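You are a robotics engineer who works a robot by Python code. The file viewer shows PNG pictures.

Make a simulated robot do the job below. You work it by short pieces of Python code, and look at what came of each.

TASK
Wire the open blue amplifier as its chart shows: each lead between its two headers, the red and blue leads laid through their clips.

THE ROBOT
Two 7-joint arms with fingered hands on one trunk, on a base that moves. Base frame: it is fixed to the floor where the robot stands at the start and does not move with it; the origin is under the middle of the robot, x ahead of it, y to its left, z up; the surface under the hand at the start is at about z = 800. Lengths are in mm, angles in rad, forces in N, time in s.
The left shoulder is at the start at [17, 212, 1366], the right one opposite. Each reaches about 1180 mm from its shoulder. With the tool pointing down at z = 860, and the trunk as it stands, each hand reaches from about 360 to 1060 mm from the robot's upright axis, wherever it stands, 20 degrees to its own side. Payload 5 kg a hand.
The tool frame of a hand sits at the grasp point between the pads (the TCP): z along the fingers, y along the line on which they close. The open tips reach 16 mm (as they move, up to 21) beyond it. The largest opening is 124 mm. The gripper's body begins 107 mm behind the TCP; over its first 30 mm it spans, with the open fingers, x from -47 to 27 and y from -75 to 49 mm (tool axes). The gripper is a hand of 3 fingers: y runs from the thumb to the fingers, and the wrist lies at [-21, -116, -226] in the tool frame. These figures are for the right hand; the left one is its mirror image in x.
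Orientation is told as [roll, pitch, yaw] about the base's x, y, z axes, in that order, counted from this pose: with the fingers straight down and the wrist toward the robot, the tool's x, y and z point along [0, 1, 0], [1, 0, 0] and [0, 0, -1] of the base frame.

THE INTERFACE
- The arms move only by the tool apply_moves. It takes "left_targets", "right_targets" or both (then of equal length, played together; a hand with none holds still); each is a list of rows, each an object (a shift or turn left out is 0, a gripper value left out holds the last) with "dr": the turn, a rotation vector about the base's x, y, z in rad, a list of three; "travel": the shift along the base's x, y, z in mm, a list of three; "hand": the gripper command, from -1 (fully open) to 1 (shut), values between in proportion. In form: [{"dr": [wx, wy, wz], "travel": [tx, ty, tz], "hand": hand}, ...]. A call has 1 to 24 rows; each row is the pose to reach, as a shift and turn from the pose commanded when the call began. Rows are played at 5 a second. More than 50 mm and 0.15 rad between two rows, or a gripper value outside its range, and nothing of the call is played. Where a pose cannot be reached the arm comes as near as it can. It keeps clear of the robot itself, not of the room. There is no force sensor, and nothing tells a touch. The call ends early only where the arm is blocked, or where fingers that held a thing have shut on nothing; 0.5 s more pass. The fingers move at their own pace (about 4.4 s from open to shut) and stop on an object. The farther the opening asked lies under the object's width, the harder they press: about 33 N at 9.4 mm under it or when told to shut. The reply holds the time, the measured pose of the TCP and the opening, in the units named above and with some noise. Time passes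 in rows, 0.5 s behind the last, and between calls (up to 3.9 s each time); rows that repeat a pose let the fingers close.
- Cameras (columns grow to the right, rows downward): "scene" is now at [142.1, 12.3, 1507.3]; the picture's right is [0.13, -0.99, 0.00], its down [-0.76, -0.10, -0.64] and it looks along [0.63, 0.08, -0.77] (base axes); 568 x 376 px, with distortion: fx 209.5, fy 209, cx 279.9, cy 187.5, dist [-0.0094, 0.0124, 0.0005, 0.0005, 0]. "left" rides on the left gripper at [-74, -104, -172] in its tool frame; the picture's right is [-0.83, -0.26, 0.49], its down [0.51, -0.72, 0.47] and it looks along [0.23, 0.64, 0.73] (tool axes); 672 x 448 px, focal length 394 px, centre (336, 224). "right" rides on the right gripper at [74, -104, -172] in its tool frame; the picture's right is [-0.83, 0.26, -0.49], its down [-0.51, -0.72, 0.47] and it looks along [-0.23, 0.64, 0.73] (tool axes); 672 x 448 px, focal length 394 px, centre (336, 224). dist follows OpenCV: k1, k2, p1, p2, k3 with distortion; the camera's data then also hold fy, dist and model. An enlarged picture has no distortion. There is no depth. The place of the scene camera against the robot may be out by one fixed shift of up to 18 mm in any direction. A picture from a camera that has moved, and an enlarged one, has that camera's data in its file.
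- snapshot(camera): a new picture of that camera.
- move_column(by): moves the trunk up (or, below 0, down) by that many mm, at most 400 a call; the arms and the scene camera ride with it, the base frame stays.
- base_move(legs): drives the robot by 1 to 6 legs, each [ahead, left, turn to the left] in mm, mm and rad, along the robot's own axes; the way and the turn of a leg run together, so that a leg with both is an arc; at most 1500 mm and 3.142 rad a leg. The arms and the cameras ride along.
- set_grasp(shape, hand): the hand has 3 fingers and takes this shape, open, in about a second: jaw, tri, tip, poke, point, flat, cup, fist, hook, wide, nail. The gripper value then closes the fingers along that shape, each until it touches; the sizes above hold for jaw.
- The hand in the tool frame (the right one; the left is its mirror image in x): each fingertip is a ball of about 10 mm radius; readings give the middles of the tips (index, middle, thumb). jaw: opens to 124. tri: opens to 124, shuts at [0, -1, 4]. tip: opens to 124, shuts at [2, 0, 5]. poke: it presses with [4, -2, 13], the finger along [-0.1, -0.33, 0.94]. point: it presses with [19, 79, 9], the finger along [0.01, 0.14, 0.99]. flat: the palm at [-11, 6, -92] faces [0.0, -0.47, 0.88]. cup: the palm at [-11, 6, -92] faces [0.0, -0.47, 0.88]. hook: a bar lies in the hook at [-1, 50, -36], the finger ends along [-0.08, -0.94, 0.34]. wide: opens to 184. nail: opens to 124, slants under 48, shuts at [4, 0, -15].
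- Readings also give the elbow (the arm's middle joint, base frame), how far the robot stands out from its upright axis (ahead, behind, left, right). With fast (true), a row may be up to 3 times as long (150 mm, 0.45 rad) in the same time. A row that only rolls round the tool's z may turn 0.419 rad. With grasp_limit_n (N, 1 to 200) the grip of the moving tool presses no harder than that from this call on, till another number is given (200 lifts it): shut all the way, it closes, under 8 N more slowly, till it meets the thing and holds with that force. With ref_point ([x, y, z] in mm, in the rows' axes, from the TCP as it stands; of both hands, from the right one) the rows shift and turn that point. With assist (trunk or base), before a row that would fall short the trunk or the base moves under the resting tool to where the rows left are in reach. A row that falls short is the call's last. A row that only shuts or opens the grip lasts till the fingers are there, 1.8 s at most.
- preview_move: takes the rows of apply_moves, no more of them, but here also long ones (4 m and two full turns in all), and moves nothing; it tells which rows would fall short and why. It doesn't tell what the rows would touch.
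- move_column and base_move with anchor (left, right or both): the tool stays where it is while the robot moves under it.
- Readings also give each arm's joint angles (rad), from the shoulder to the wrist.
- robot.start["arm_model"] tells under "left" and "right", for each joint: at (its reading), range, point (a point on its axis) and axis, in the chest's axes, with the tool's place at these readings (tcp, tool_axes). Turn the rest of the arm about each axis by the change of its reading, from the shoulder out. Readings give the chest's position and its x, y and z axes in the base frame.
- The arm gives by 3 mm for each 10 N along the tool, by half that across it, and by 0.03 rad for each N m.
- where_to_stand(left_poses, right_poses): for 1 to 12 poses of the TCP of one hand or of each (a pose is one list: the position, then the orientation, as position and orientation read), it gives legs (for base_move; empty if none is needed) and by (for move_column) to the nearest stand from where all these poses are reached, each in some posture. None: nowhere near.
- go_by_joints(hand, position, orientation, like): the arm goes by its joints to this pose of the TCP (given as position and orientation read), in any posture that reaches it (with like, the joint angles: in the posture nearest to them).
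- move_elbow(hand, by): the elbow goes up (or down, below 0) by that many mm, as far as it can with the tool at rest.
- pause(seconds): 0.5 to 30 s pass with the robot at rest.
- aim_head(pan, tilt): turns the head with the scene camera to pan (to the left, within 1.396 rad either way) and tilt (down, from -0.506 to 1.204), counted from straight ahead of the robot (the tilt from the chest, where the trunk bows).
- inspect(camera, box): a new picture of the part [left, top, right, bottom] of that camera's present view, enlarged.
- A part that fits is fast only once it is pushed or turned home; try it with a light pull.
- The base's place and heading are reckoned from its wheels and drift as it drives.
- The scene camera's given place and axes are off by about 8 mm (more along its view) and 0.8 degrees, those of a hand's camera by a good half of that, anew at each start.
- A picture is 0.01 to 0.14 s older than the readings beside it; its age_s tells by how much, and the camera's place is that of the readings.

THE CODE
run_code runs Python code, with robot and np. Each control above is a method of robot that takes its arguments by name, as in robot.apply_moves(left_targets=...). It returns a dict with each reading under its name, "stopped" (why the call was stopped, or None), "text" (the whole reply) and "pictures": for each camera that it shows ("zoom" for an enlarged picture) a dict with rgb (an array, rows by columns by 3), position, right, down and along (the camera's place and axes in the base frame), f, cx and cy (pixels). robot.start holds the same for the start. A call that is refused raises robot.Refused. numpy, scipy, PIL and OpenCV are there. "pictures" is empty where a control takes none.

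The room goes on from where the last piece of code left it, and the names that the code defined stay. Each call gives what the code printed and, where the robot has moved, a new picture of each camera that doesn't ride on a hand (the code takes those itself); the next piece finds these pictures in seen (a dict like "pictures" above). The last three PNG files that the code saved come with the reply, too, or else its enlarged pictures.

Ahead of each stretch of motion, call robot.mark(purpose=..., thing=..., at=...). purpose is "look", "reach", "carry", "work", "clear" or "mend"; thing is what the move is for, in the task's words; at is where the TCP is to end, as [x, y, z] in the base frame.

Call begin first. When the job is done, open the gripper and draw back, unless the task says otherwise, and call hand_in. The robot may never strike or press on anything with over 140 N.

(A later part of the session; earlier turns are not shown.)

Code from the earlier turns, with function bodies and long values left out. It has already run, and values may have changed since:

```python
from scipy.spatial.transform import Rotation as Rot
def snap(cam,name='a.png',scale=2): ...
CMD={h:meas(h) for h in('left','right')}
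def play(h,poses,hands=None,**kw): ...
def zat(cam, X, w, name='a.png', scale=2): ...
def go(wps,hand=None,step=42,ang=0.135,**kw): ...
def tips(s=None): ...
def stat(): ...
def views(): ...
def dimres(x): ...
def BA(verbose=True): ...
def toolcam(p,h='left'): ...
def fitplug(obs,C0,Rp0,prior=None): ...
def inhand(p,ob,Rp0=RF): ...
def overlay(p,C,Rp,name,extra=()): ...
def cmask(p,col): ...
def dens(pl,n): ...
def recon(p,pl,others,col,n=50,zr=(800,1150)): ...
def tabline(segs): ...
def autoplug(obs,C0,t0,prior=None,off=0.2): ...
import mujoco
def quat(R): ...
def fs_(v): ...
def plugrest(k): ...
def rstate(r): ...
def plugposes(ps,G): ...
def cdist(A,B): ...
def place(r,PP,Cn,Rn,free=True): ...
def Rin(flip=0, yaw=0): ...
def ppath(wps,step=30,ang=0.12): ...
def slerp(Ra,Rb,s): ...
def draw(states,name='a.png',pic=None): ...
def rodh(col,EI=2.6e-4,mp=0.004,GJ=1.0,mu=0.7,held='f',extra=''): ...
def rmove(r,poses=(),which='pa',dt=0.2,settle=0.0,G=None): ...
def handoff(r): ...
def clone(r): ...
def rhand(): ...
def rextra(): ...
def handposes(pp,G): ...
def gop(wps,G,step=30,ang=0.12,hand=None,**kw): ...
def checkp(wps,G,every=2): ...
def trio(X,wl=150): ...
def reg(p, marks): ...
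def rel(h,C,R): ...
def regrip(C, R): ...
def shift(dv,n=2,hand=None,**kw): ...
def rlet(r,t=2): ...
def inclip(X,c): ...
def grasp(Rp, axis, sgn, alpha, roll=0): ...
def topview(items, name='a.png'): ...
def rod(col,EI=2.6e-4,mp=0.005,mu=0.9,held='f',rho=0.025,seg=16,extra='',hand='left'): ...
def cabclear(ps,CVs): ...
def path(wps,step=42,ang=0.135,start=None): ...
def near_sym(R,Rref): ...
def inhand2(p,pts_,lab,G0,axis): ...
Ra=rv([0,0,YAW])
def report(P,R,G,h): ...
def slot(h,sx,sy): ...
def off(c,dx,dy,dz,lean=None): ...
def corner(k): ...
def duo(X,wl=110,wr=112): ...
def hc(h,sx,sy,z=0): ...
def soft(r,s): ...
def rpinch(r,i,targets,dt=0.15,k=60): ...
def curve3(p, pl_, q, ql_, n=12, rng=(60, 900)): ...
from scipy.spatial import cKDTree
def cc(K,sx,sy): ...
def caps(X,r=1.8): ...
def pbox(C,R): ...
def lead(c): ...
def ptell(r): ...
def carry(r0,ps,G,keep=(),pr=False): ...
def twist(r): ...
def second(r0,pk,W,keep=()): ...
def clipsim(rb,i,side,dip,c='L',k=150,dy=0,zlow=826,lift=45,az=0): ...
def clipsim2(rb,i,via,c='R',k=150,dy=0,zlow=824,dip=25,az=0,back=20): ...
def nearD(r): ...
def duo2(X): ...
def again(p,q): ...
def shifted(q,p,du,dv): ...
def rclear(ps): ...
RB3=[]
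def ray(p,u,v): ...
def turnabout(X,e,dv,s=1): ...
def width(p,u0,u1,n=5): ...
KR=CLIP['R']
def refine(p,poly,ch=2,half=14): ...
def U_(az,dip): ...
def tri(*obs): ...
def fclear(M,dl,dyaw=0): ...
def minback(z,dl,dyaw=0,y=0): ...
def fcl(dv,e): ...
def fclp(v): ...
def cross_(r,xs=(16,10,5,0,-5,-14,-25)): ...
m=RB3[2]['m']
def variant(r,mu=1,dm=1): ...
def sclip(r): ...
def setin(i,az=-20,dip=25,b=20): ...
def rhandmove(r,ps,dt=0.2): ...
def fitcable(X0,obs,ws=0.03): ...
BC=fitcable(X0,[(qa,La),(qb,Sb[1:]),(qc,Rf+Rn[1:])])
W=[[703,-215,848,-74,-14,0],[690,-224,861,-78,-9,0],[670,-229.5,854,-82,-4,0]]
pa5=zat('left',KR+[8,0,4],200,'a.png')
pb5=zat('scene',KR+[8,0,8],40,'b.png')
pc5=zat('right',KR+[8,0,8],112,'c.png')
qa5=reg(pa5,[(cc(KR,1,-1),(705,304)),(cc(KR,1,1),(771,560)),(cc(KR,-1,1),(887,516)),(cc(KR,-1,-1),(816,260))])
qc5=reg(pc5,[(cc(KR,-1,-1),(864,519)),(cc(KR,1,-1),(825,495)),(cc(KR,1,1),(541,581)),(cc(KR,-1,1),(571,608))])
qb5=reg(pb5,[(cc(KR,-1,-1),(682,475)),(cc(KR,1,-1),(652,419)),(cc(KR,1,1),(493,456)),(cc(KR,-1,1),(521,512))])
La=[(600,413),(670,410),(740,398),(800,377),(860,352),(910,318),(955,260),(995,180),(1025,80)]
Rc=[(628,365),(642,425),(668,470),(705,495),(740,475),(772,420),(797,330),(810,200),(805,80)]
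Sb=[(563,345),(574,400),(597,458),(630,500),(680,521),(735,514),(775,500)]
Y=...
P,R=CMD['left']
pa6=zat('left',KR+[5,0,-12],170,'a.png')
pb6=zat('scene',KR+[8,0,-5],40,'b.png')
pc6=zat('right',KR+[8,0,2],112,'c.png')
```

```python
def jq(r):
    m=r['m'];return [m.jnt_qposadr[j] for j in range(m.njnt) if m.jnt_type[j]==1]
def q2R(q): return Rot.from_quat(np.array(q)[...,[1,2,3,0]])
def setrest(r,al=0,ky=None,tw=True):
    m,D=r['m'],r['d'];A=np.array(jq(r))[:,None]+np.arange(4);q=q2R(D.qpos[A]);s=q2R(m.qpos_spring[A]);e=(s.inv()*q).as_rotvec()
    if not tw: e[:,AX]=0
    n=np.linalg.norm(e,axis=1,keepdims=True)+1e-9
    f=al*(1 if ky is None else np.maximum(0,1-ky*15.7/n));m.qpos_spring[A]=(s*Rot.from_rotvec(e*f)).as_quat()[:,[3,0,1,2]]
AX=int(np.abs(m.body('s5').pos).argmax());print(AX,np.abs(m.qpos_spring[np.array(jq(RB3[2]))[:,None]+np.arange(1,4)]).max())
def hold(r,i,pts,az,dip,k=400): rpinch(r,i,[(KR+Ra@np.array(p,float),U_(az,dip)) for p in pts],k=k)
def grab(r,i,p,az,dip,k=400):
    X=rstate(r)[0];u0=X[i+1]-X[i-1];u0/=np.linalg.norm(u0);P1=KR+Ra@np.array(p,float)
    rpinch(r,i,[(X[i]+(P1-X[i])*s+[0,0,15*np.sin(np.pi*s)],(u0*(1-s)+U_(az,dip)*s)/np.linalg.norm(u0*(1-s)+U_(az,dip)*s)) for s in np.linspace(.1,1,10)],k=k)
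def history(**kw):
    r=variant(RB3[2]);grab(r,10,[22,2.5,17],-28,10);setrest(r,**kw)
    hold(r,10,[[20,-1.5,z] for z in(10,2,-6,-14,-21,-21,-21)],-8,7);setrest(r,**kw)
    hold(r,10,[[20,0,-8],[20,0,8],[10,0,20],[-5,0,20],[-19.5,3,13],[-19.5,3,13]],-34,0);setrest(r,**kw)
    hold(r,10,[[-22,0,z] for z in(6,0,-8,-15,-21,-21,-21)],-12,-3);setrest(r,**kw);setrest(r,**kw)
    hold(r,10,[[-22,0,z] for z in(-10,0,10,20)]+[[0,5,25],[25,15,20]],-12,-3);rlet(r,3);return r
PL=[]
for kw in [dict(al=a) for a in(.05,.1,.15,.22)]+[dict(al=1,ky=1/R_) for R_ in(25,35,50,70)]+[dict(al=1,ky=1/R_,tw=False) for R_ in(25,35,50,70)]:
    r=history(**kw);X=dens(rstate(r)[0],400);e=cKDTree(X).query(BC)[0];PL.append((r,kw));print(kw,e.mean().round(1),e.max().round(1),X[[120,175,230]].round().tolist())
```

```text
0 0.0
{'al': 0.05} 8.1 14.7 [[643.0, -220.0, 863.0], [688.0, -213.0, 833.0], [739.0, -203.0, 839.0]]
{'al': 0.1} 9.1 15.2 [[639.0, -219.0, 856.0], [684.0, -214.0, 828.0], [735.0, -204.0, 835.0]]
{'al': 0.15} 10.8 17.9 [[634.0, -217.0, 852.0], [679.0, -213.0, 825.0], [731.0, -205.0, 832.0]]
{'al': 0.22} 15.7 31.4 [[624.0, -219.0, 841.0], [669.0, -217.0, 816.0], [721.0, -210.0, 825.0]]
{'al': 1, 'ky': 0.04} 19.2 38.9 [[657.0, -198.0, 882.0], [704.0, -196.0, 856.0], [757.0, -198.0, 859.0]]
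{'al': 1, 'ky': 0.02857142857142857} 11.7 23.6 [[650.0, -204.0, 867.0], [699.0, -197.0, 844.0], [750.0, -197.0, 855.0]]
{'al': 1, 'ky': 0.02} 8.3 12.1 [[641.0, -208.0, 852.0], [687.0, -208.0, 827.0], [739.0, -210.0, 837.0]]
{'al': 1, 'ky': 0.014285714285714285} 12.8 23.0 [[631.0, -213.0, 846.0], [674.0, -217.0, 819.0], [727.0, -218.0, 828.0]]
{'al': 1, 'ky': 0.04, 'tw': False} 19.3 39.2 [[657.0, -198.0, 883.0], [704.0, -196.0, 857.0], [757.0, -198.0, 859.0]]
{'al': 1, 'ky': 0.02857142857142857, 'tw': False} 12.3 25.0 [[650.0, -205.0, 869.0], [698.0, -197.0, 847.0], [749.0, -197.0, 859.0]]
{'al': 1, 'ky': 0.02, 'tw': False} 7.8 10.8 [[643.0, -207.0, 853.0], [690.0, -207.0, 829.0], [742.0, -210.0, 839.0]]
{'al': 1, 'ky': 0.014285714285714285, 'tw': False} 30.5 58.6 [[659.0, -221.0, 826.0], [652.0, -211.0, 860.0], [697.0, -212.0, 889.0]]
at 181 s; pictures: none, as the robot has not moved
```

```python
kw=dict(al=1,ky=1/43);PL.append((history(**kw),kw))
NOW=[]
for j in(0,1,6,10,12):
    r,kw=PL[j];r=variant(r);grab(r,12,[17.5,-1,14.5],-20,30);hold(r,12,[[17.5,-1,14.5]]*3,-20,30);setrest(r,**kw);a=cross_(r,(5,-5,-14,-21));y=-1-cross_(r,(0,))[0][1]
    hold(r,12,[[18,y,z] for z in(10,5,0,-6,-12,-17.5,-17.5,-17.5)],-20,30);setrest(r,**kw);print(kw,a,cross_(r,(5,-5,-14,-21)));NOW.append((r,kw,y))
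    for dy,da,dz in((0,0,0),(-6,0,0),(6,0,0),(4,25,0),(9,25,0),(-1,25,0),(9,45,0),(-6,0,8),(6,0,8)):
        r1=variant(r);hold(r1,12,[[18,y+dy/2,-17.5]],-20+da/2,30);hold(r1,12,[[18,y+dy,-17.5],[18,y+dy,-17.5+dz],[18,y+dy,-17.5+dz]],-20+da,30);setrest(r1,**kw);out=[sclip(r1)]
        for mu in(.2,1):
            for dm in(2,.3):
                r2=variant(r1,mu,dm);rlet(r2,2);out.append(sclip(r2))
        print('  ',dy,da,dz,out)
```

```text
{'al': 0.05} [[4.8, 1.3, 7.7], [-4.9, 0.8, 6.0], [-13.9, -0.6, 5.5], [-20.9, -2.5, 6.6]] [[5.1, 0.5, -23.6], [-4.9, 0.7, -23.5], [-14.2, 0.4, -22.7], [-21.0, -0.8, -20.0]]
   0 0 0 ['s169 y0.8 z-24 sk-1', 's158 y-6.1 z-16 sk14', 's158 y-6.1 z-16 sk13', 's160 y-6.0 z-15 sk14', 's158 y-6.1 z-16 sk13']
   -6 0 0 ['s169 y-4.9 z-24 sk-3', 's158 y-6.1 z-16 sk13', 's157 y-6.2 z-16 sk13', 's160 y-6.0 z-15 sk14', 'OUT']
   6 0 0 ['s170 y6.5 z-24 sk1', 's158 y-6.1 z-16 sk14', 's157 y-6.2 z-16 sk13', 's160 y-6.0 z-15 sk14', 's162 y-5.9 z-15 sk16']
   4 25 0 ['s170 y-1.0 z-23 sk11', 's158 y-6.0 z-16 sk14', 's157 y-6.1 z-16 sk13', 's160 y-6.0 z-15 sk15', 's163 y-5.7 z-15 sk17']
   9 25 0 ['s169 y3.7 z-23 sk13', 's158 y-6.0 z-16 sk14', 's157 y-6.1 z-16 sk14', 's160 y-5.9 z-15 sk15', 's162 y-5.8 z-15 sk16']
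   -1 25 0 ['s170 y-5.7 z-23 sk9', 's158 y-6.1 z-16 sk14', 's157 y-6.1 z-16 sk13', 's160 y-5.9 z-15 sk15', 's161 y-5.9 z-15 sk15']
   9 45 0 ['s168 y-1.1 z-23 sk22', 's158 y-6.1 z-16 sk14', 's157 y-6.1 z-16 sk14', 's159 y-6.0 z-15 sk15', 's162 y-5.8 z-15 sk16']
   -6 0 8 ['s169 y-5.2 z-16 sk-2', 's158 y-6.1 z-15 sk14', 's158 y-6.1 z-16 sk13', 's162 y-5.8 z-15 sk16', 's158 y-6.1 z-16 sk13']
   6 0 8 ['s170 y6.4 z-16 sk2', 's158 y-6.1 z-15 sk14', 'OUT', 's162 y-5.8 z-15 sk16', 's157 y-6.1 z-16 sk13']
{'al': 0.1} [[4.9, 1.7, 7.8], [-4.8, 2.0, 5.7], [-13.8, 2.2, 5.2], [-21.1, 1.2, 6.1]] [[5.2, 0.3, -23.6], [-5.0, 2.0, -23.6], [-14.0, 2.7, -23.2], [-20.9, 2.6, -20.5]]
   0 0 0 ['s170 y1.4 z-24 sk-10', 's158 y-0.2 z-21 sk4', 's158 y-0.2 z-21 sk4', 's158 y-0.2 z-21 sk4', 's158 y-0.2 z-21 sk4']
   -6 0 0 ['s169 y-4.2 z-24 sk-13', 's158 y-0.4 z-21 sk4', 's158 y-0.5 z-21 sk4', 's158 y-0.4 z-21 sk4', 's158 y-0.4 z-21 sk4']
   6 0 0 ['s170 y6.9 z-24 sk-6', 's158 y0.0 z-21 sk5', 's158 y0.1 z-21 sk5', 's158 y0.0 z-21 sk5', 's158 y0.1 z-21 sk5']
   4 25 0 ['s170 y-0.6 z-23 sk4', 's158 y-0.4 z-21 sk5', 's158 y-0.4 z-21 sk5', 's158 y-0.4 z-21 sk5', 's158 y-0.4 z-21 sk5']
   9 25 0 ['s170 y4.1 z-24 sk6', 's158 y-0.2 z-21 sk5', 's158 y-0.2 z-21 sk5', 's158 y-0.2 z-21 sk5', 's158 y-0.2 z-21 sk5']
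   -1 25 0 ['s170 y-5.4 z-23 sk2', 's157 y-0.7 z-21 sk5', 's157 y-0.7 z-21 sk5', 's157 y-0.7 z-21 sk5', 's157 y-0.7 z-21 sk5']
   9 45 0 ['s169 y-0.5 z-23 sk15', 's157 y-0.6 z-21 sk6', 's157 y-0.6 z-21 sk6', 's157 y-0.6 z-21 sk6', 's157 y-0.5 z-21 sk6']
   -6 0 8 ['s169 y-4.5 z-16 sk-12', 's158 y-0.5 z-20 sk4', 's158 y-0.5 z-20 sk4', 's158 y-0.5 z-20 sk4', 's158 y-0.4 z-20 sk4']
   6 0 8 ['s170 y6.8 z-16 sk-5', 's158 y0.0 z-20 sk5', 's158 y0.1 z-20 sk5', 's158 y0.0 z-20 sk5', 's158 y0.1 z-20 sk5']
{'al': 1, 'ky': 0.02} [[5.0, 2.2, 7.9], [-5.1, 3.3, 5.5], [-14.1, 3.8, 4.9], [-21.2, 4.0, 5.4]] [[4.9, 0.0, -23.4], [-4.8, 2.1, -23.4], [-14.1, 3.9, -22.9], [-20.8, 5.3, -20.7]]
   0 0 0 ['s170 y1.1 z-23 sk-12', 's148 y6.6 z-15 sk-6', 'OUT', 's150 y6.7 z-15 sk-6', 'OUT']
   -6 0 0 ['s169 y-4.4 z-23 sk-15', 's148 y6.6 z-15 sk-7', 's146 y6.6 z-16 sk-7', 's150 y6.7 z-15 sk-6', 's145 y1.6 z-9 sk-11']
   6 0 0 ['s170 y6.6 z-23 sk-9', 's148 y6.7 z-15 sk-6', 'OUT', 's150 y6.8 z-15 sk-5', 's145 y1.3 z-9 sk-11']
   4 25 0 ['s170 y-1.1 z-23 sk3', 's148 y6.7 z-15 sk-6', 's145 y6.7 z-16 sk-7', 's150 y6.8 z-15 sk-6', 's150 y1.1 z-16 sk-7']
   9 25 0 ['s170 y3.7 z-23 sk5', 's148 y6.7 z-15 sk-6', 's145 y6.7 z-16 sk-7', 's150 y6.7 z-15 sk-6', 's150 y1.9 z-17 sk-7']
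   -1 25 0 ['s170 y-5.7 z-23 sk-0', 's148 y6.7 z-15 sk-6', 'OUT', 's150 y6.7 z-15 sk-6', 'OUT']
   9 45 0 ['s169 y-1.1 z-23 sk15', 's149 y6.6 z-15 sk-7', 's146 y6.6 z-16 sk-8', 's149 y6.6 z-15 sk-7', 's149 y6.6 z-15 sk-7']
   -6 0 8 ['s169 y-4.7 z-16 sk-13', 's148 y6.6 z-15 sk-7', 's146 y6.6 z-16 sk-7', 's151 y6.7 z-15 sk-6', 's162 y-7.3 z-14 sk-1']
   6 0 8 ['s170 y6.5 z-16 sk-8', 's148 y6.7 z-15 sk-6', 'OUT', 's153 y6.8 z-15 sk-4', 'OUT']
{'al': 1, 'ky': 0.02, 'tw': False} [[5.0, 2.2, 7.9], [-5.1, 3.1, 5.4], [-14.1, 3.5, 4.8], [-21.1, 3.7, 5.3]] [[4.9, 0.0, -23.4], [-4.9, 2.0, -23.4], [-14.2, 3.7, -22.9], [-20.9, 4.9, -20.6]]
   0 0 0 ['s170 y1.1 z-23 sk-11', 's147 y6.8 z-15 sk-6', 'OUT', 's151 y6.8 z-15 sk-5', 'OUT']
   -6 0 0 ['s170 y-4.6 z-23 sk-14', 's147 y6.7 z-15 sk-7', 's148 y2.0 z-18 sk-9', 's150 y6.7 z-15 sk-6', 's155 y-6.4 z-17 sk-6']
   6 0 0 ['s170 y6.6 z-23 sk-8', 's148 y6.8 z-15 sk-6', 'OUT', 's151 y6.9 z-15 sk-5', 'OUT']
   4 25 0 ['s170 y-1.1 z-23 sk4', 's147 y6.8 z-15 sk-6', 's146 y6.8 z-16 sk-6', 's150 y6.8 z-15 sk-5', 'OUT']
   9 25 0 ['s170 y3.7 z-23 sk6', 's147 y6.8 z-15 sk-6', 's144 y6.8 z-16 sk-6', 's151 y6.8 z-15 sk-5', 's149 y1.4 z-16 sk-7']
   -1 25 0 ['s170 y-5.7 z-23 sk1', 's147 y6.8 z-15 sk-6', 'OUT', 's150 y6.8 z-15 sk-5', 'OUT']
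   9 45 0 ['s169 y-1.1 z-23 sk15', 's148 y6.8 z-15 sk-7', 's145 y6.8 z-16 sk-7', 's149 y6.8 z-15 sk-6', 's149 y6.8 z-15 sk-6']
   -6 0 8 ['s169 y-4.7 z-16 sk-13', 's147 y6.8 z-15 sk-7', 's146 y6.8 z-16 sk-7', 's152 y0.9 z-16 sk-7', 's162 y-7.3 z-14 sk-1']
   6 0 8 ['s170 y6.5 z-16 sk-8', 's148 y6.8 z-15 sk-6', 'OUT', 's153 y6.9 z-15 sk-3', 'OUT']
{'al': 1, 'ky': 0.023255813953488372} [[4.9, 1.9, 7.9], [-5.2, 2.1, 5.8], [-13.8, 2.1, 5.3], [-21.2, 1.6, 6.1]] [[5.2, 0.2, -23.4], [-5.1, 1.7, -23.2], [-14.0, 2.5, -22.4], [-21.0, 2.9, -19.7]]
   0 0 0 ['s170 y1.0 z-23 sk-8', 's149 y7.2 z-15 sk-0', 'OUT', 's152 y7.1 z-15 sk1', 's156 y-6.0 z-17 sk-2']
   -6 0 0 ['s169 y-4.6 z-23 sk-10', 's149 y7.2 z-15 sk-0', 'OUT', 's150 y7.2 z-15 sk-0', 's155 y-6.7 z-16 sk-3']
   6 0 0 ['s170 y6.6 z-24 sk-5', 's149 y7.2 z-15 sk-0', 'OUT', 's152 y7.1 z-15 sk1', 'OUT']
   4 25 0 ['s170 y-1.0 z-23 sk6', 's148 y7.2 z-15 sk-0', 'OUT', 's153 y2.1 z-17 sk1', 'OUT']
   9 25 0 ['s170 y3.8 z-23 sk8', 's148 y7.2 z-15 sk-0', 'OUT', 's151 y7.1 z-15 sk1', 'OUT']
   -1 25 0 ['s170 y-5.7 z-23 sk5', 'OUT', 'OUT', 's154 y1.4 z-16 sk0', 's155 y-6.2 z-17 sk-2']
   9 45 0 ['s169 y-1.0 z-23 sk18', 's148 y7.2 z-15 sk-0', 'OUT', 's154 y2.0 z-17 sk1', 'OUT']
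   -6 0 8 ['s170 y-4.8 z-16 sk-9', 'OUT', 'OUT', 'OUT', 's157 y-7.0 z-15 sk-2']
   6 0 8 ['s170 y6.4 z-16 sk-3', 's149 y7.2 z-15 sk-0', 'OUT', 's160 y6.5 z-16 sk6', 'OUT']
at 181 s; pictures: none, as the robot has not moved
```

```python
qa6=reg(pa6,[(cc(KR,1,-1),(573,211)),(cc(KR,1,1),(648,541)),(cc(KR,-1,1),(802,481)),(cc(KR,-1,-1),(718,152))])
qc6=reg(pc6,[(cc(KR,-1,-1),(852,446)),(cc(KR,1,-1),(813,421)),(cc(KR,1,1),(529,507)),(cc(KR,-1,1),(559,534))])
qb6=reg(pb6,[(cc(KR,-1,-1),(683,419)),(cc(KR,1,-1),(653,363)),(cc(KR,1,1),(494,400)),(cc(KR,-1,1),(522,456))])
Y=fitcable(KR+np.array([(16,-1,-19),(5,0,-23),(-5,0,-24),(-16,0,-19),(-26,-1,-5),(-34,-1,14),(-42,4,32)])@Ra.T,[(qa6,[(640,511),(860,472),(940,442),(1010,385),(1060,300),(1080,200),(1082,100),(1110,20)]),(qb6,[(552,510),(575,555),(610,578),(680,540),(715,508)]),(qc6,[(698,690),(712,740),(745,778),(768,750),(779,640),(772,480),(745,320),(705,180)])]);print(((Y-KR)@Ra)[:48:3].round(1))
for dy,dx,dz,da in((-7,8,4,0),(-7,14,4,0),(-5,14,4,20),(-5,10,0,20),(-5,16,0,20),(-5,22,0,20),(-4,10,6,25),(7,14,4,10),(7,20,2,10),(7,26,0,10)):
    row=[]
    for r,kw,y in NOW:
        r1=variant(r);hold(r1,12,[[18,y+dy/2,-17.5]],-20+da/2,30);hold(r1,12,[[18,y+dy,-17.5],[18+dx/2,y+dy,-17.5+dz/2]],-20+da,26);hold(r1,12,[[18+dx,y+dy,-17.5+dz]]*3,-20+da,20);setrest(r1,**kw);out=[sclip(r1)]
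        for mu in(.2,1):
            for dm in(2,.3):
                r2=variant(r1,mu,dm);rlet(r2,2);s_=sclip(r2);out.append(s_.split()[1] if s_!='OUT' else s_)
        row.append(' '.join(out))
    print(dy,dx,dz,da,row)
```

```text
left reg [-1.38  0.05  0.59  0.09 -0.66  0.5 ] res [ 1.42 -0.5  -0.23 -0.69 -0.69  0.7  -0.69  0.48]
right reg [ 0.22  0.32  0.25 -0.56  0.16  0.45] res [-0.75  0.46  0.33  0.35  0.15 -0.37  0.33 -0.38]
scene reg [ 0.16 -0.17  0.02  0.45  0.39 -0.04] res [-0.45  0.24 -0.18  0.36  0.24 -0.41  0.46 -0.27]
rms 0.18
[[ 14.5  -2.2 -19.9]
 [ 10.2  -0.8 -20.6]
 [  5.5   0.1 -21.7]
 [  0.5   0.7 -22.8]
 [ -4.5   0.9 -23.2]
 [ -9.1   0.9 -22.6]
 [-13.2   0.7 -20.7]
 [-16.7   0.5 -17.8]
 [-19.5   0.4 -14.4]
 [-21.7   0.3 -10.6]
 [-23.5   0.2  -6.6]
 [-25.    0.2  -2.5]
 [-26.3   0.3   1.4]
 [-27.7   0.5   5.3]
 [-29.    0.8   9.1]
 [-30.4   1.2  12.9]]
-7 8 4 0 ['s162 y-4.8 z-16 sk-3 y-6.2 y-6.3 y-5.9 y-6.2', 's162 y-3.1 z-16 sk-11 y0.0 y0.0 y0.0 y0.1', 's162 y-2.6 z-16 sk-17 y6.6 OUT y0.8 OUT', 's162 y-2.8 z-16 sk-16 OUT OUT OUT OUT', 's162 y-3.2 z-15 sk-12 OUT OUT OUT OUT']
-7 14 4 0 ['s156 y-5.5 z-16 sk0 y-6.2 y-6.3 y-6.2 y-6.2', 's156 y-1.6 z-15 sk-9 y0.2 y0.2 y0.2 y0.2', 's155 y-0.8 z-15 sk-18 OUT OUT OUT OUT', 's155 y-0.8 z-14 sk-18 OUT OUT OUT OUT', 's155 y-1.1 z-14 sk-15 OUT OUT OUT OUT']
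-5 14 4 20 ['s156 y-7.1 z-15 sk0 y-6.2 y-6.3 y-6.3 y-6.2', 's157 y-6.7 z-15 sk-4 y-0.2 y-0.2 y-0.2 y-0.2', 's157 y-6.6 z-16 sk-9 y6.7 y6.7 y-6.6 y-6.6', 's157 y-6.7 z-16 sk-8 y1.2 y6.8 y-6.7 y-6.7', 's157 y-6.9 z-15 sk-5 y-6.5 OUT y-6.7 y-6.8']
-5 10 0 20 ['s160 y-7.1 z-19 sk-0 y-6.2 y-6.3 y-5.3 y-6.2', 's160 y-6.8 z-20 sk-5 y-0.3 y-0.3 y-0.3 y-0.3', 's160 y-6.6 z-19 sk-9 y6.7 y6.7 y1.8 y2.7', 's160 y-6.7 z-19 sk-9 y2.2 y6.8 y1.2 y-0.0', 's160 y-6.9 z-19 sk-5 OUT OUT OUT y-6.4']
-5 16 0 20 ['s154 y-7.2 z-17 sk0 y-6.4 y-6.2 y-6.2 y-6.2', 's154 y-6.1 z-18 sk-5 y-0.1 y-0.1 y-0.1 y-0.1', 's154 y-5.1 z-18 sk-13 y2.0 OUT y0.4 y0.4', 's154 y-5.3 z-18 sk-13 OUT OUT y0.2 OUT', 's154 y-6.2 z-17 sk-9 y-6.0 OUT y-5.7 y-5.8']
-5 22 0 20 ['s148 y-7.3 z-15 sk0 y-6.5 y-6.3 y-6.5 y-6.4', 's148 y-5.9 z-17 sk-5 y-0.1 y-0.1 y-0.1 y-0.1', 's147 y-2.8 z-16 sk-16 OUT OUT y-0.0 y0.9', 's147 y-2.9 z-16 sk-16 OUT OUT OUT OUT', 's148 y-6.3 z-16 sk-8 y-6.1 OUT y-6.0 y-6.0']
-4 10 6 25 ['s160 y-7.1 z-15 sk0 y-6.2 y-6.3 y-6.0 y-6.1', 's160 y-7.0 z-15 sk-3 y-0.4 y-0.3 y-0.4 y-0.3', 's161 y-6.8 z-14 sk-7 y6.7 y6.7 y-6.5 y0.1', 's161 y-6.9 z-14 sk-6 y1.6 y6.9 y-6.9 y-6.5', 's160 y-7.1 z-14 sk-3 y-6.4 OUT y-7.2 y-7.2']
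7 14 4 10 ['s156 y3.5 z-16 sk11 OUT OUT OUT OUT', 's157 y6.7 z-16 sk-0 y0.6 y0.6 y0.6 y0.6', 's156 y6.8 z-15 sk-6 y6.7 y6.7 y6.9 y6.7', 's156 y6.8 z-15 sk-5 y6.8 y6.8 y7.0 y6.9', 's156 y6.6 z-15 sk-2 y7.2 y7.2 y7.1 y6.9']
7 20 2 10 ['s150 y2.9 z-16 sk12 OUT OUT OUT OUT', 's150 y7.3 z-15 sk1 y0.8 y0.9 y7.0 y6.9', 's150 y6.9 z-15 sk-5 y6.7 y6.7 y6.8 y6.7', 's150 y6.9 z-15 sk-5 y6.8 y6.8 y6.8 y6.8', 's150 y7.0 z-14 sk-3 y7.2 y7.2 y7.2 y7.2']
7 26 0 10 ['s144 y2.2 z-16 sk10 OUT OUT OUT OUT', 's144 y7.2 z-15 sk1 y0.8 y0.9 y7.1 y0.7', 's144 y7.1 z-15 sk-3 y6.7 y6.7 y6.6 y6.7', 's144 y7.2 z-15 sk-3 y6.8 y6.9 y6.8 y6.8', 's144 y7.2 z-14 sk-2 y7.2 y7.2 y7.2 y7.2']
at 181 s; pictures: none, as the robot has not moved
```

```python
Y8=Y.copy();print(m.njnt,m.jnt_type[:8],m.jnt_stiffness[:8]*1e3,m.neq,twist(RB3[2]))
def conform(r,T,smax,it=4):
    m,D=r['m'],r['d'];A=np.array(jq(r))[:,None]+np.arange(4);T=dens(T,600);sT=np.r_[0,np.cumsum(np.linalg.norm(np.diff(T,axis=0),axis=1))]
    ids=[i for i in range(1,25) if (i+.5)*15.68<smax];b=[m.body(f's{i}').id for i in ids];C=np.array([T[np.abs(sT-(i+.5)*15.68).argmin()] for i in ids])/1000
    for _ in range(it):
        q0=q2R(D.qpos[A]);m.opt.timestep=.0005
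        for s in range(1500):
            D.xfrc_applied[b,:3]=8*(C-D.xipos[b]);mujoco.mj_step(m,D)
        m.opt.timestep=.001;m.qpos_spring[A]=(q2R(m.qpos_spring[A])*q0.inv()*q2R(D.qpos[A])).as_quat()[:,[3,0,1,2]];rlet(r,3)
    return np.linalg.norm(D.xipos[b]-C,axis=1).max()*1000
CM=[]
for nm,r in(('unset',RB3[2]),('creep',PL[0][0]),('y50',PL[6][0]),('y43',PL[12][0]),('y35',PL[5][0])):
    r=variant(r)
    if nm=='unset': grab(r,11,[40,15,-5],0,0);rlet(r,2)
    e=conform(r,BC,245);CM.append((nm,r));out=[]
    for i in(9,10,11):
        r1=variant(r,0.01,1);m1,D=r1['m'],r1['d'];m1.geom_contype[:]=0;b=m1.body(f's{i}').id;c0=D.xipos[b].copy();c1=(KR+[0,0,-16])/1000
        for s in range(3000):
            F=40*(c0+(c1-c0)*min(1,s/1000)-D.xipos[b]);D.xfrc_applied[b,:3]=F;mujoco.mj_step(m1,D)
        out.append(((-F@Ra*1000).round(1).tolist(),sclip(r1)))
    print(nm,e.round(1),twist(r),rstate(r)[0][[17,19,21]].round().tolist(),'\n   ',out)
```

```text
27 [0 1 1 1 1 1 1 1] [ 0.   22.96 11.48 11.48 11.48 11.48 11.48 11.48] 2 -193
unset 30.0 -141 [[780.0, -224.0, 882.0], [783.0, -247.0, 903.0], [766.0, -270.0, 904.0]] 
    [([66.3, 6.2, 14.8], 's148 y0.1 z-15 sk-17'), ([87.2, -13.0, -3.1], 's164 y-0.6 z-16 sk3'), ([94.6, -20.8, -9.4], 's179 y-1.1 z-16 sk14')]
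creep 3.0 -104 [[768.0, -220.0, 872.0], [777.0, -238.0, 896.0], [764.0, -264.0, 901.0]] 
    [([17.7, 9.1, 24.2], 's150 y0.0 z-16 sk-8'), ([41.1, -7.3, 4.1], 's165 y-0.4 z-16 sk4'), ([53.4, -14.2, -3.9], 's180 y-0.6 z-16 sk12')]
y50 3.0 -96 [[765.0, -219.0, 872.0], [773.0, -237.0, 896.0], [760.0, -262.0, 903.0]] 
    [([15.9, 15.1, 24.9], 's150 y0.2 z-16 sk-8'), ([44.7, -1.6, 3.0], 's165 y-0.4 z-16 sk6'), ([61.0, -7.6, -6.8], 's180 y-0.5 z-16 sk12')]
y43 7.0 -105 [[771.0, -222.0, 874.0], [779.0, -240.0, 897.0], [764.0, -265.0, 903.0]] 
    [([24.4, 13.5, 24.8], 's150 y0.2 z-16 sk-9'), ([47.1, -2.2, 3.8], 's165 y-0.4 z-16 sk6'), ([57.8, -7.2, -5.4], 's180 y-0.4 z-16 sk12')]
y35 12.6 -100 [[778.0, -229.0, 868.0], [787.0, -247.0, 892.0], [770.0, -269.0, 900.0]] 
    [([53.5, 1.3, 20.8], 's149 y-0.0 z-15 sk-14'), ([75.3, -13.6, 0.7], 's164 y-0.6 z-16 sk3'), ([85.1, -17.4, -7.2], 's179 y-0.9 z-16 sk12')]
at 181 s; pictures: none, as the robot has not moved
```

```python
NOW=[]
for j,kw in((1,dict(al=.03)),(1,dict(al=1,ky=1/43)),(2,dict(al=1,ky=1/50)),(3,dict(al=1,ky=1/43)),(3,dict(al=0))):
    r=variant(CM[j][1]);grab(r,12,[18.5,-1,14.5],-14,30);hold(r,12,[[18.5,-1,14.5]]*3,-14,30);setrest(r,**kw);a=cross_(r,(5,-5,-14,-21));y=-1-cross_(r,(0,))[0][1]
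    hold(r,12,[[19,y,z] for z in(10,5,0,-6,-12,-17.5,-17.5,-17.5)],-14,30);setrest(r,**kw);print(CM[j][0],kw,a,cross_(r,(5,-5,-14,-21,-29)));NOW.append((r,kw,y))
for dy,dx,dz,da in((0,0,0,0),(-5,14,4,20),(6,14,4,5),(6,20,3,5),(6,26,2,5),(7,22,6,10),(7,30,6,10),(5,22,3,-10)):
    row=[]
    for r,kw,y in NOW:
        r1=variant(r);hold(r1,12,[[19,y+dy/2,-17.5]],-14+da/2,30);hold(r1,12,[[19,y+dy,-17.5],[19+dx/2,y+dy,-17.5+dz/2]],-14+da,26);hold(r1,12,[[19+dx,y+dy,-17.5+dz]]*3,-14+da,20);setrest(r1,**kw);out=[sclip(r1)]
        for mu in(.2,1):
            for dm in(2,.3):
                r2=variant(r1,mu,dm);rlet(r2,2);s_=sclip(r2);out.append(s_.split()[1] if s_!='OUT' else s_)
        row.append(' '.join(out)+' '+s_[:4])
    print(dy,dx,dz,da,row)
```

```text
creep {'al': 0.03} [[5.2, 1.3, 8.1], [-4.8, 1.6, 8.3], [-14.0, 1.6, 9.4], [-20.9, 0.8, 13.4]] [[5.2, 0.2, -23.4], [-4.8, 1.4, -22.3], [-13.9, 1.8, -19.3], [-20.9, 1.7, -13.0], [-28.9, 1.2, -1.8]]
creep {'al': 1, 'ky': 0.023255813953488372} [[5.2, 1.3, 8.1], [-4.8, 1.6, 8.3], [-14.0, 1.6, 9.4], [-20.9, 0.8, 13.4]] [[5.1, 0.2, -23.3], [-4.9, 1.3, -22.3], [-13.9, 1.8, -19.3], [-20.9, 1.7, -13.0], [-28.9, 1.2, -1.7]]
y50 {'al': 1, 'ky': 0.02} [[4.8, 1.3, 8.1], [-5.2, 1.3, 8.1], [-14.1, 1.2, 8.6], [-21.2, 0.9, 11.5]] [[5.1, 0.3, -23.3], [-4.8, 1.3, -22.2], [-14.1, 1.9, -19.4], [-21.2, 2.4, -14.5], [-29.0, 0.9, -2.5]]
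y43 {'al': 1, 'ky': 0.023255813953488372} [[5.2, 1.3, 8.2], [-4.8, 1.3, 8.3], [-14.1, 1.1, 9.2], [-20.9, 0.6, 12.6]] [[5.1, 0.2, -23.3], [-4.8, 1.1, -22.1], [-14.0, 1.6, -19.0], [-21.0, 1.8, -13.4], [-29.0, 0.7, -1.3]]
y43 {'al': 0} [[5.2, 1.3, 8.2], [-4.8, 1.3, 8.3], [-14.1, 1.1, 9.2], [-20.9, 0.6, 12.6]] [[5.1, 0.2, -23.3], [-4.8, 1.1, -22.1], [-14.0, 1.6, -19.0], [-21.0, 1.8, -13.4], [-29.0, 0.7, -1.3]]
0 0 0 0 ['s169 y1.1 z-21 sk-8 OUT y-7.2 OUT y-6.7 s162', 's169 y1.0 z-21 sk-8 OUT y-7.2 OUT y-7.2 s162', 's170 y1.1 z-20 sk-7 OUT OUT OUT OUT OUT', 's169 y0.9 z-20 sk-6 OUT OUT OUT OUT OUT', 's169 y0.9 z-20 sk-6 OUT OUT OUT OUT OUT']
-5 14 4 20 ['s156 y-7.1 z-16 sk-3 y-7.2 y-7.2 y-7.2 y-7.2 s157', 's156 y-7.1 z-16 sk-3 y-7.2 y-7.1 y-7.2 y-7.2 s157', 's156 y-7.1 z-15 sk-4 y-7.2 y-7.1 y-7.2 y-7.2 s157', 's156 y-7.1 z-15 sk-4 y-7.2 y-7.1 y-7.2 y-7.2 s157', 's156 y-7.1 z-15 sk-4 y-7.2 y-7.1 y-7.2 y-7.2 s157']
6 14 4 5 ['s155 y7.1 z-16 sk-2 y7.1 y7.1 y7.1 y7.1 s156', 's155 y7.1 z-16 sk-2 y7.1 y7.0 y7.1 y7.1 s156', 's155 y6.9 z-15 sk-4 y7.0 y7.0 y7.1 y7.1 s156', 's155 y6.9 z-15 sk-4 y6.9 y6.8 y7.1 y7.1 s156', 's155 y6.9 z-15 sk-4 y6.9 y6.8 y7.1 y7.1 s156']
6 20 3 5 ['s149 y7.1 z-15 sk-2 y7.0 y7.0 y7.0 y7.0 s151', 's149 y7.1 z-15 sk-2 y7.1 y7.1 y7.1 y7.1 s151', 's149 y7.0 z-15 sk-4 y6.9 y6.9 y7.0 y7.0 s150', 's149 y7.0 z-15 sk-4 y6.8 y6.8 y6.8 y6.8 s151', 's149 y7.0 z-15 sk-4 y6.8 y6.8 y6.8 y6.8 s151']
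6 26 2 5 ['s144 y7.2 z-14 sk-2 y6.9 y7.0 y6.7 y6.7 s147', 's144 y7.2 z-14 sk-3 y6.8 y6.9 y6.9 y6.9 s147', 's145 y7.2 z-14 sk-3 y7.0 y7.0 y6.9 y6.9 s148', 's145 y7.2 z-14 sk-3 y6.7 y6.8 y6.8 y6.8 s148', 's145 y7.2 z-14 sk-3 y6.7 y6.7 y6.7 y6.7 s148']
7 22 6 10 ['s148 y7.1 z-14 sk-2 y7.0 y7.0 y7.0 y7.0 s150', 's148 y7.1 z-14 sk-2 y7.1 y7.1 y7.1 y7.1 s150', 's148 y7.0 z-14 sk-4 y6.9 y7.0 y6.9 y6.9 s150', 's148 y7.0 z-14 sk-3 y6.8 y6.8 y6.8 y6.8 s150', 's148 y7.0 z-14 sk-3 y6.8 y6.8 y6.8 y6.8 s150']
7 30 6 10 ['s140 y7.3 z-13 sk-2 y6.8 y7.1 y6.5 y6.4 s144', 's140 y7.3 z-13 sk-2 y6.7 y6.9 y6.6 y6.5 s143', 's141 y7.3 z-13 sk-2 y7.0 y7.0 y7.0 y7.0 s145', 's141 y7.3 z-13 sk-2 y6.8 y6.9 y6.7 y6.7 s145', 's141 y7.3 z-13 sk-2 y6.7 y6.8 y6.5 y6.5 s145']
5 22 3 -10 ['s147 y7.3 z-14 sk1 y7.0 y7.0 y7.0 y7.0 s150', 's147 y7.3 z-14 sk1 y7.1 y7.1 y7.1 y7.1 s149', 's147 y7.3 z-14 sk0 y7.0 y7.0 y6.9 y7.0 s150', 's148 y7.3 z-14 sk0 y6.9 y6.9 y6.9 y6.8 s150', 's148 y7.3 z-14 sk0 y6.8 y6.8 y6.8 y6.8 s150']
at 181 s; pictures: none, as the robot has not moved
```

```python
Xm=tips()[[0,2]].mean(0)
robot.mark(purpose='work',thing='blue lead into the right clip',at=[689,-224,832])
ps=[turnabout(Xm,[0,7,5],dv,s) for s,dv in((.15,[0,4,0]),(.3,[1,7,0]),(.5,[7,7.5,0.5]),(.75,[13,7.5,2]),(1,[19,7.5,4]))]
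play('left',ps,[1]*5);stat();print(((tips()-KR)@Ra).round(1))
pa6=zat('left',KR+[12,0,-12],190,'a.png');pb6=zat('scene',KR+[8,0,-5],40,'b.png');pc6=zat('right',KR+[8,0,2],112,'c.png')
```

```text
t 182.6 None cmd [ 689.02 -223.14  827.86  -76.85  -10.91    1.09] meas [ 688.47 -223.94  830.18  -77.05  -11.23    0.93] w 0.0 tips [[-4.0, 6.6, 5.9], [12.3, -2.1, -71.1], [-0.2, -6.9, 4.0]] q [1.36, 0.031, -1.707, 1.216, 1.571, -0.71, -0.209] elb [563.0, 288.9, 1178.6]
[[ 37.7  -1.9 -11.8]
 [ 66.6  11.4  60.7]
 [ 39.1  12.1 -10.5]]
at 183 s; pictures: scene, a.png, b.png, c.png
```

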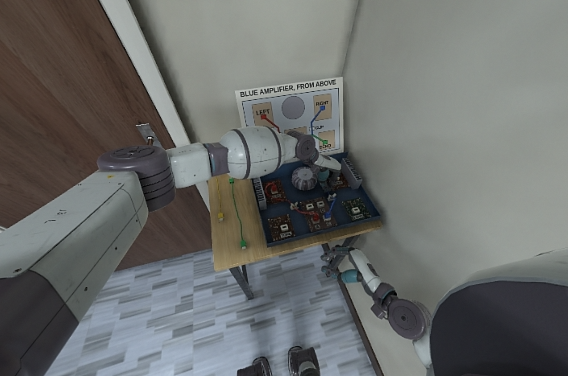

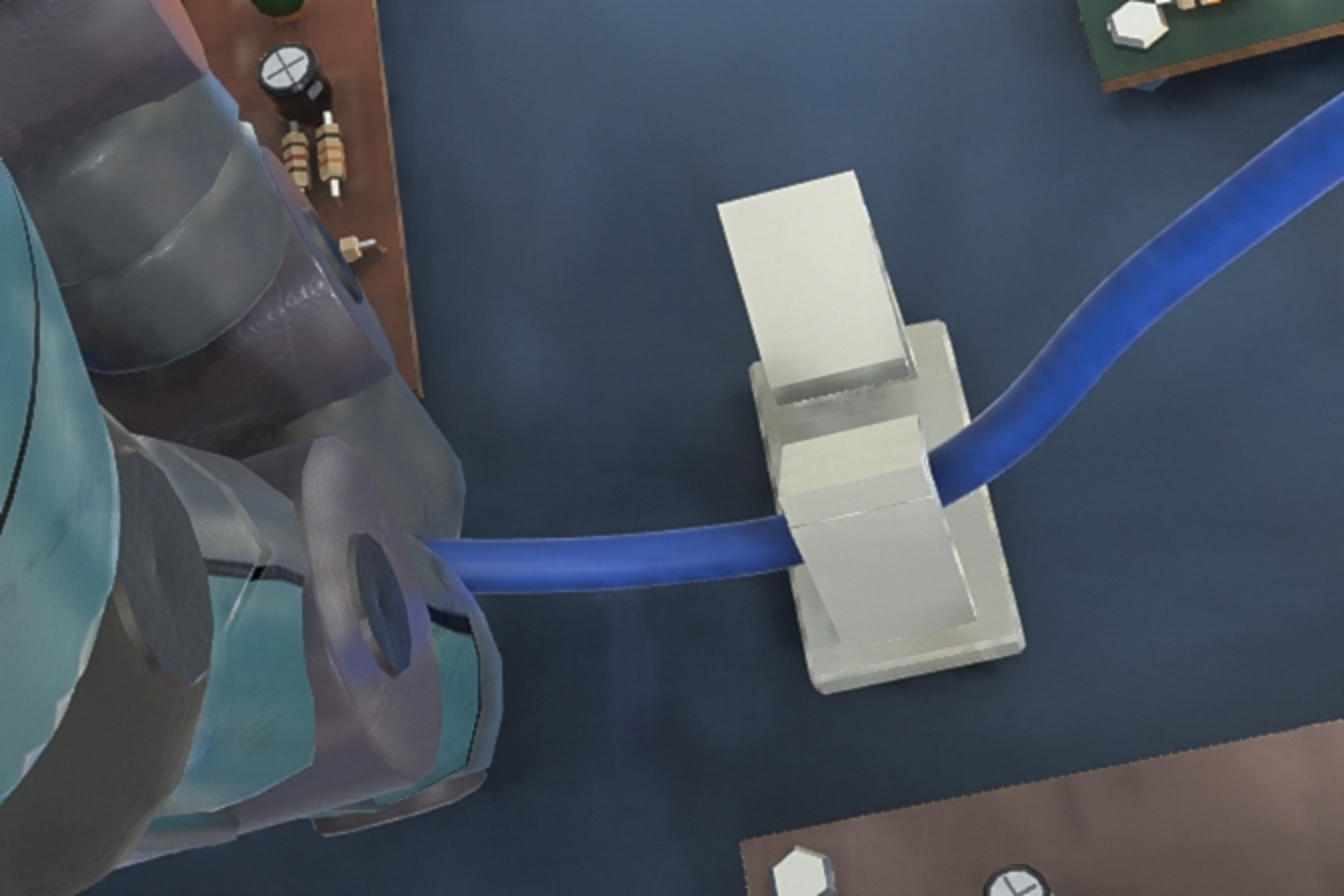

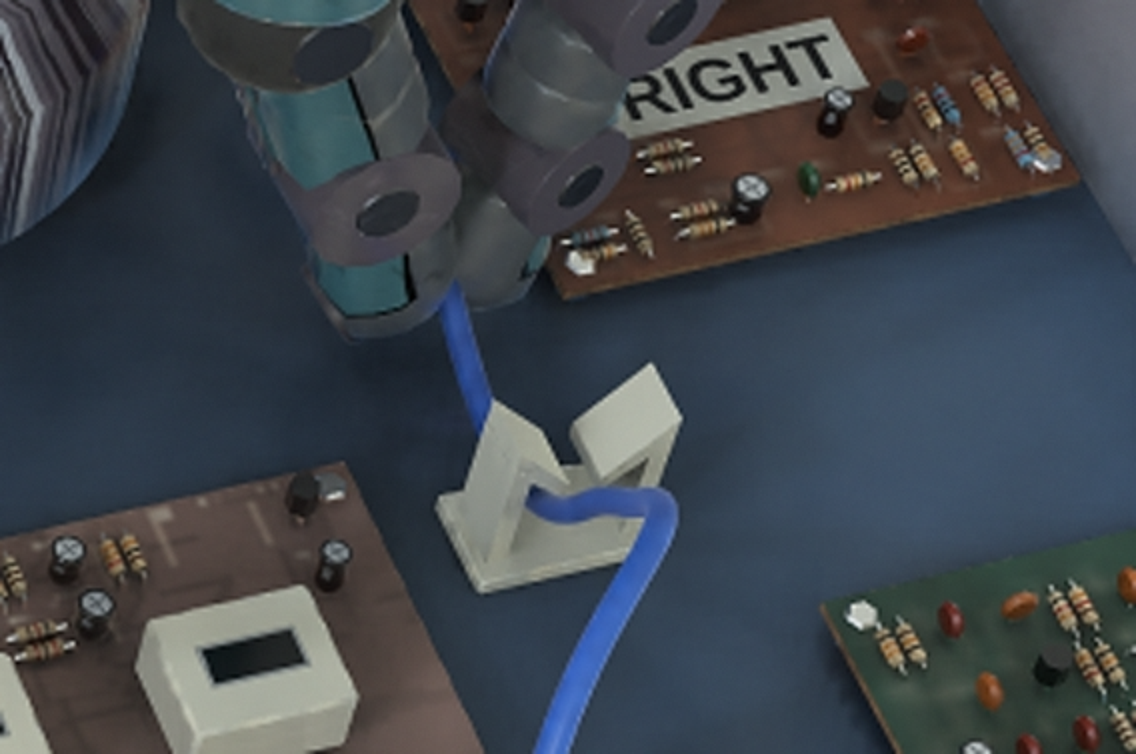

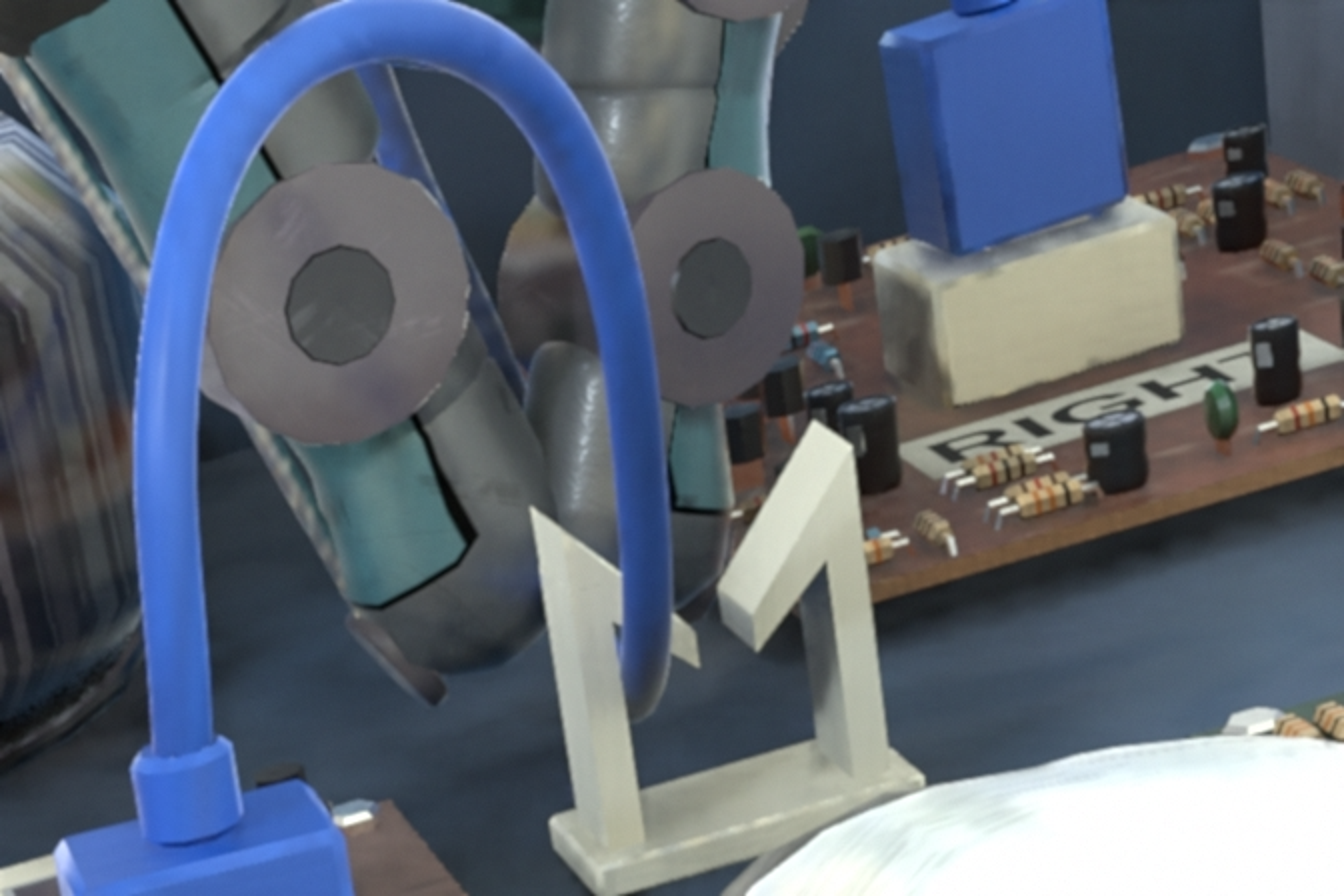

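```python
robot.mark(purpose='clear',thing='blue lead',at=[689,-223,832])
play('left',[CMD['left']],[0.72]);stat();print(((tips()-KR)@Ra).round(1))
pa6=snap('left','a.png');pb6=zat('scene',KR+[20,0,5],60,'b.png');pc6=zat('right',KR+[8,0,2],112,'c.png')
```

```text
t 183.8 None cmd [ 689.02 -223.14  827.86  -76.85  -10.91    1.09] meas [ 689.18 -223.54  829.58  -77.05  -11.11    0.93] w 17.7 tips [[-1.8, 19.3, 5.0], [11.8, -3.7, -57.2], [0.0, -20.5, 2.6]] q [1.36, 0.033, -1.709, 1.22, 1.569, -0.709, -0.208] elb [563.6, 291.2, 1180.6]
[[ 43.1 -13.5 -12.2]
 [ 63.7  13.   46.6]
 [ 37.7  25.9  -9.5]]
at 184 s; pictures: scene, a.png, b.png, c.png
```

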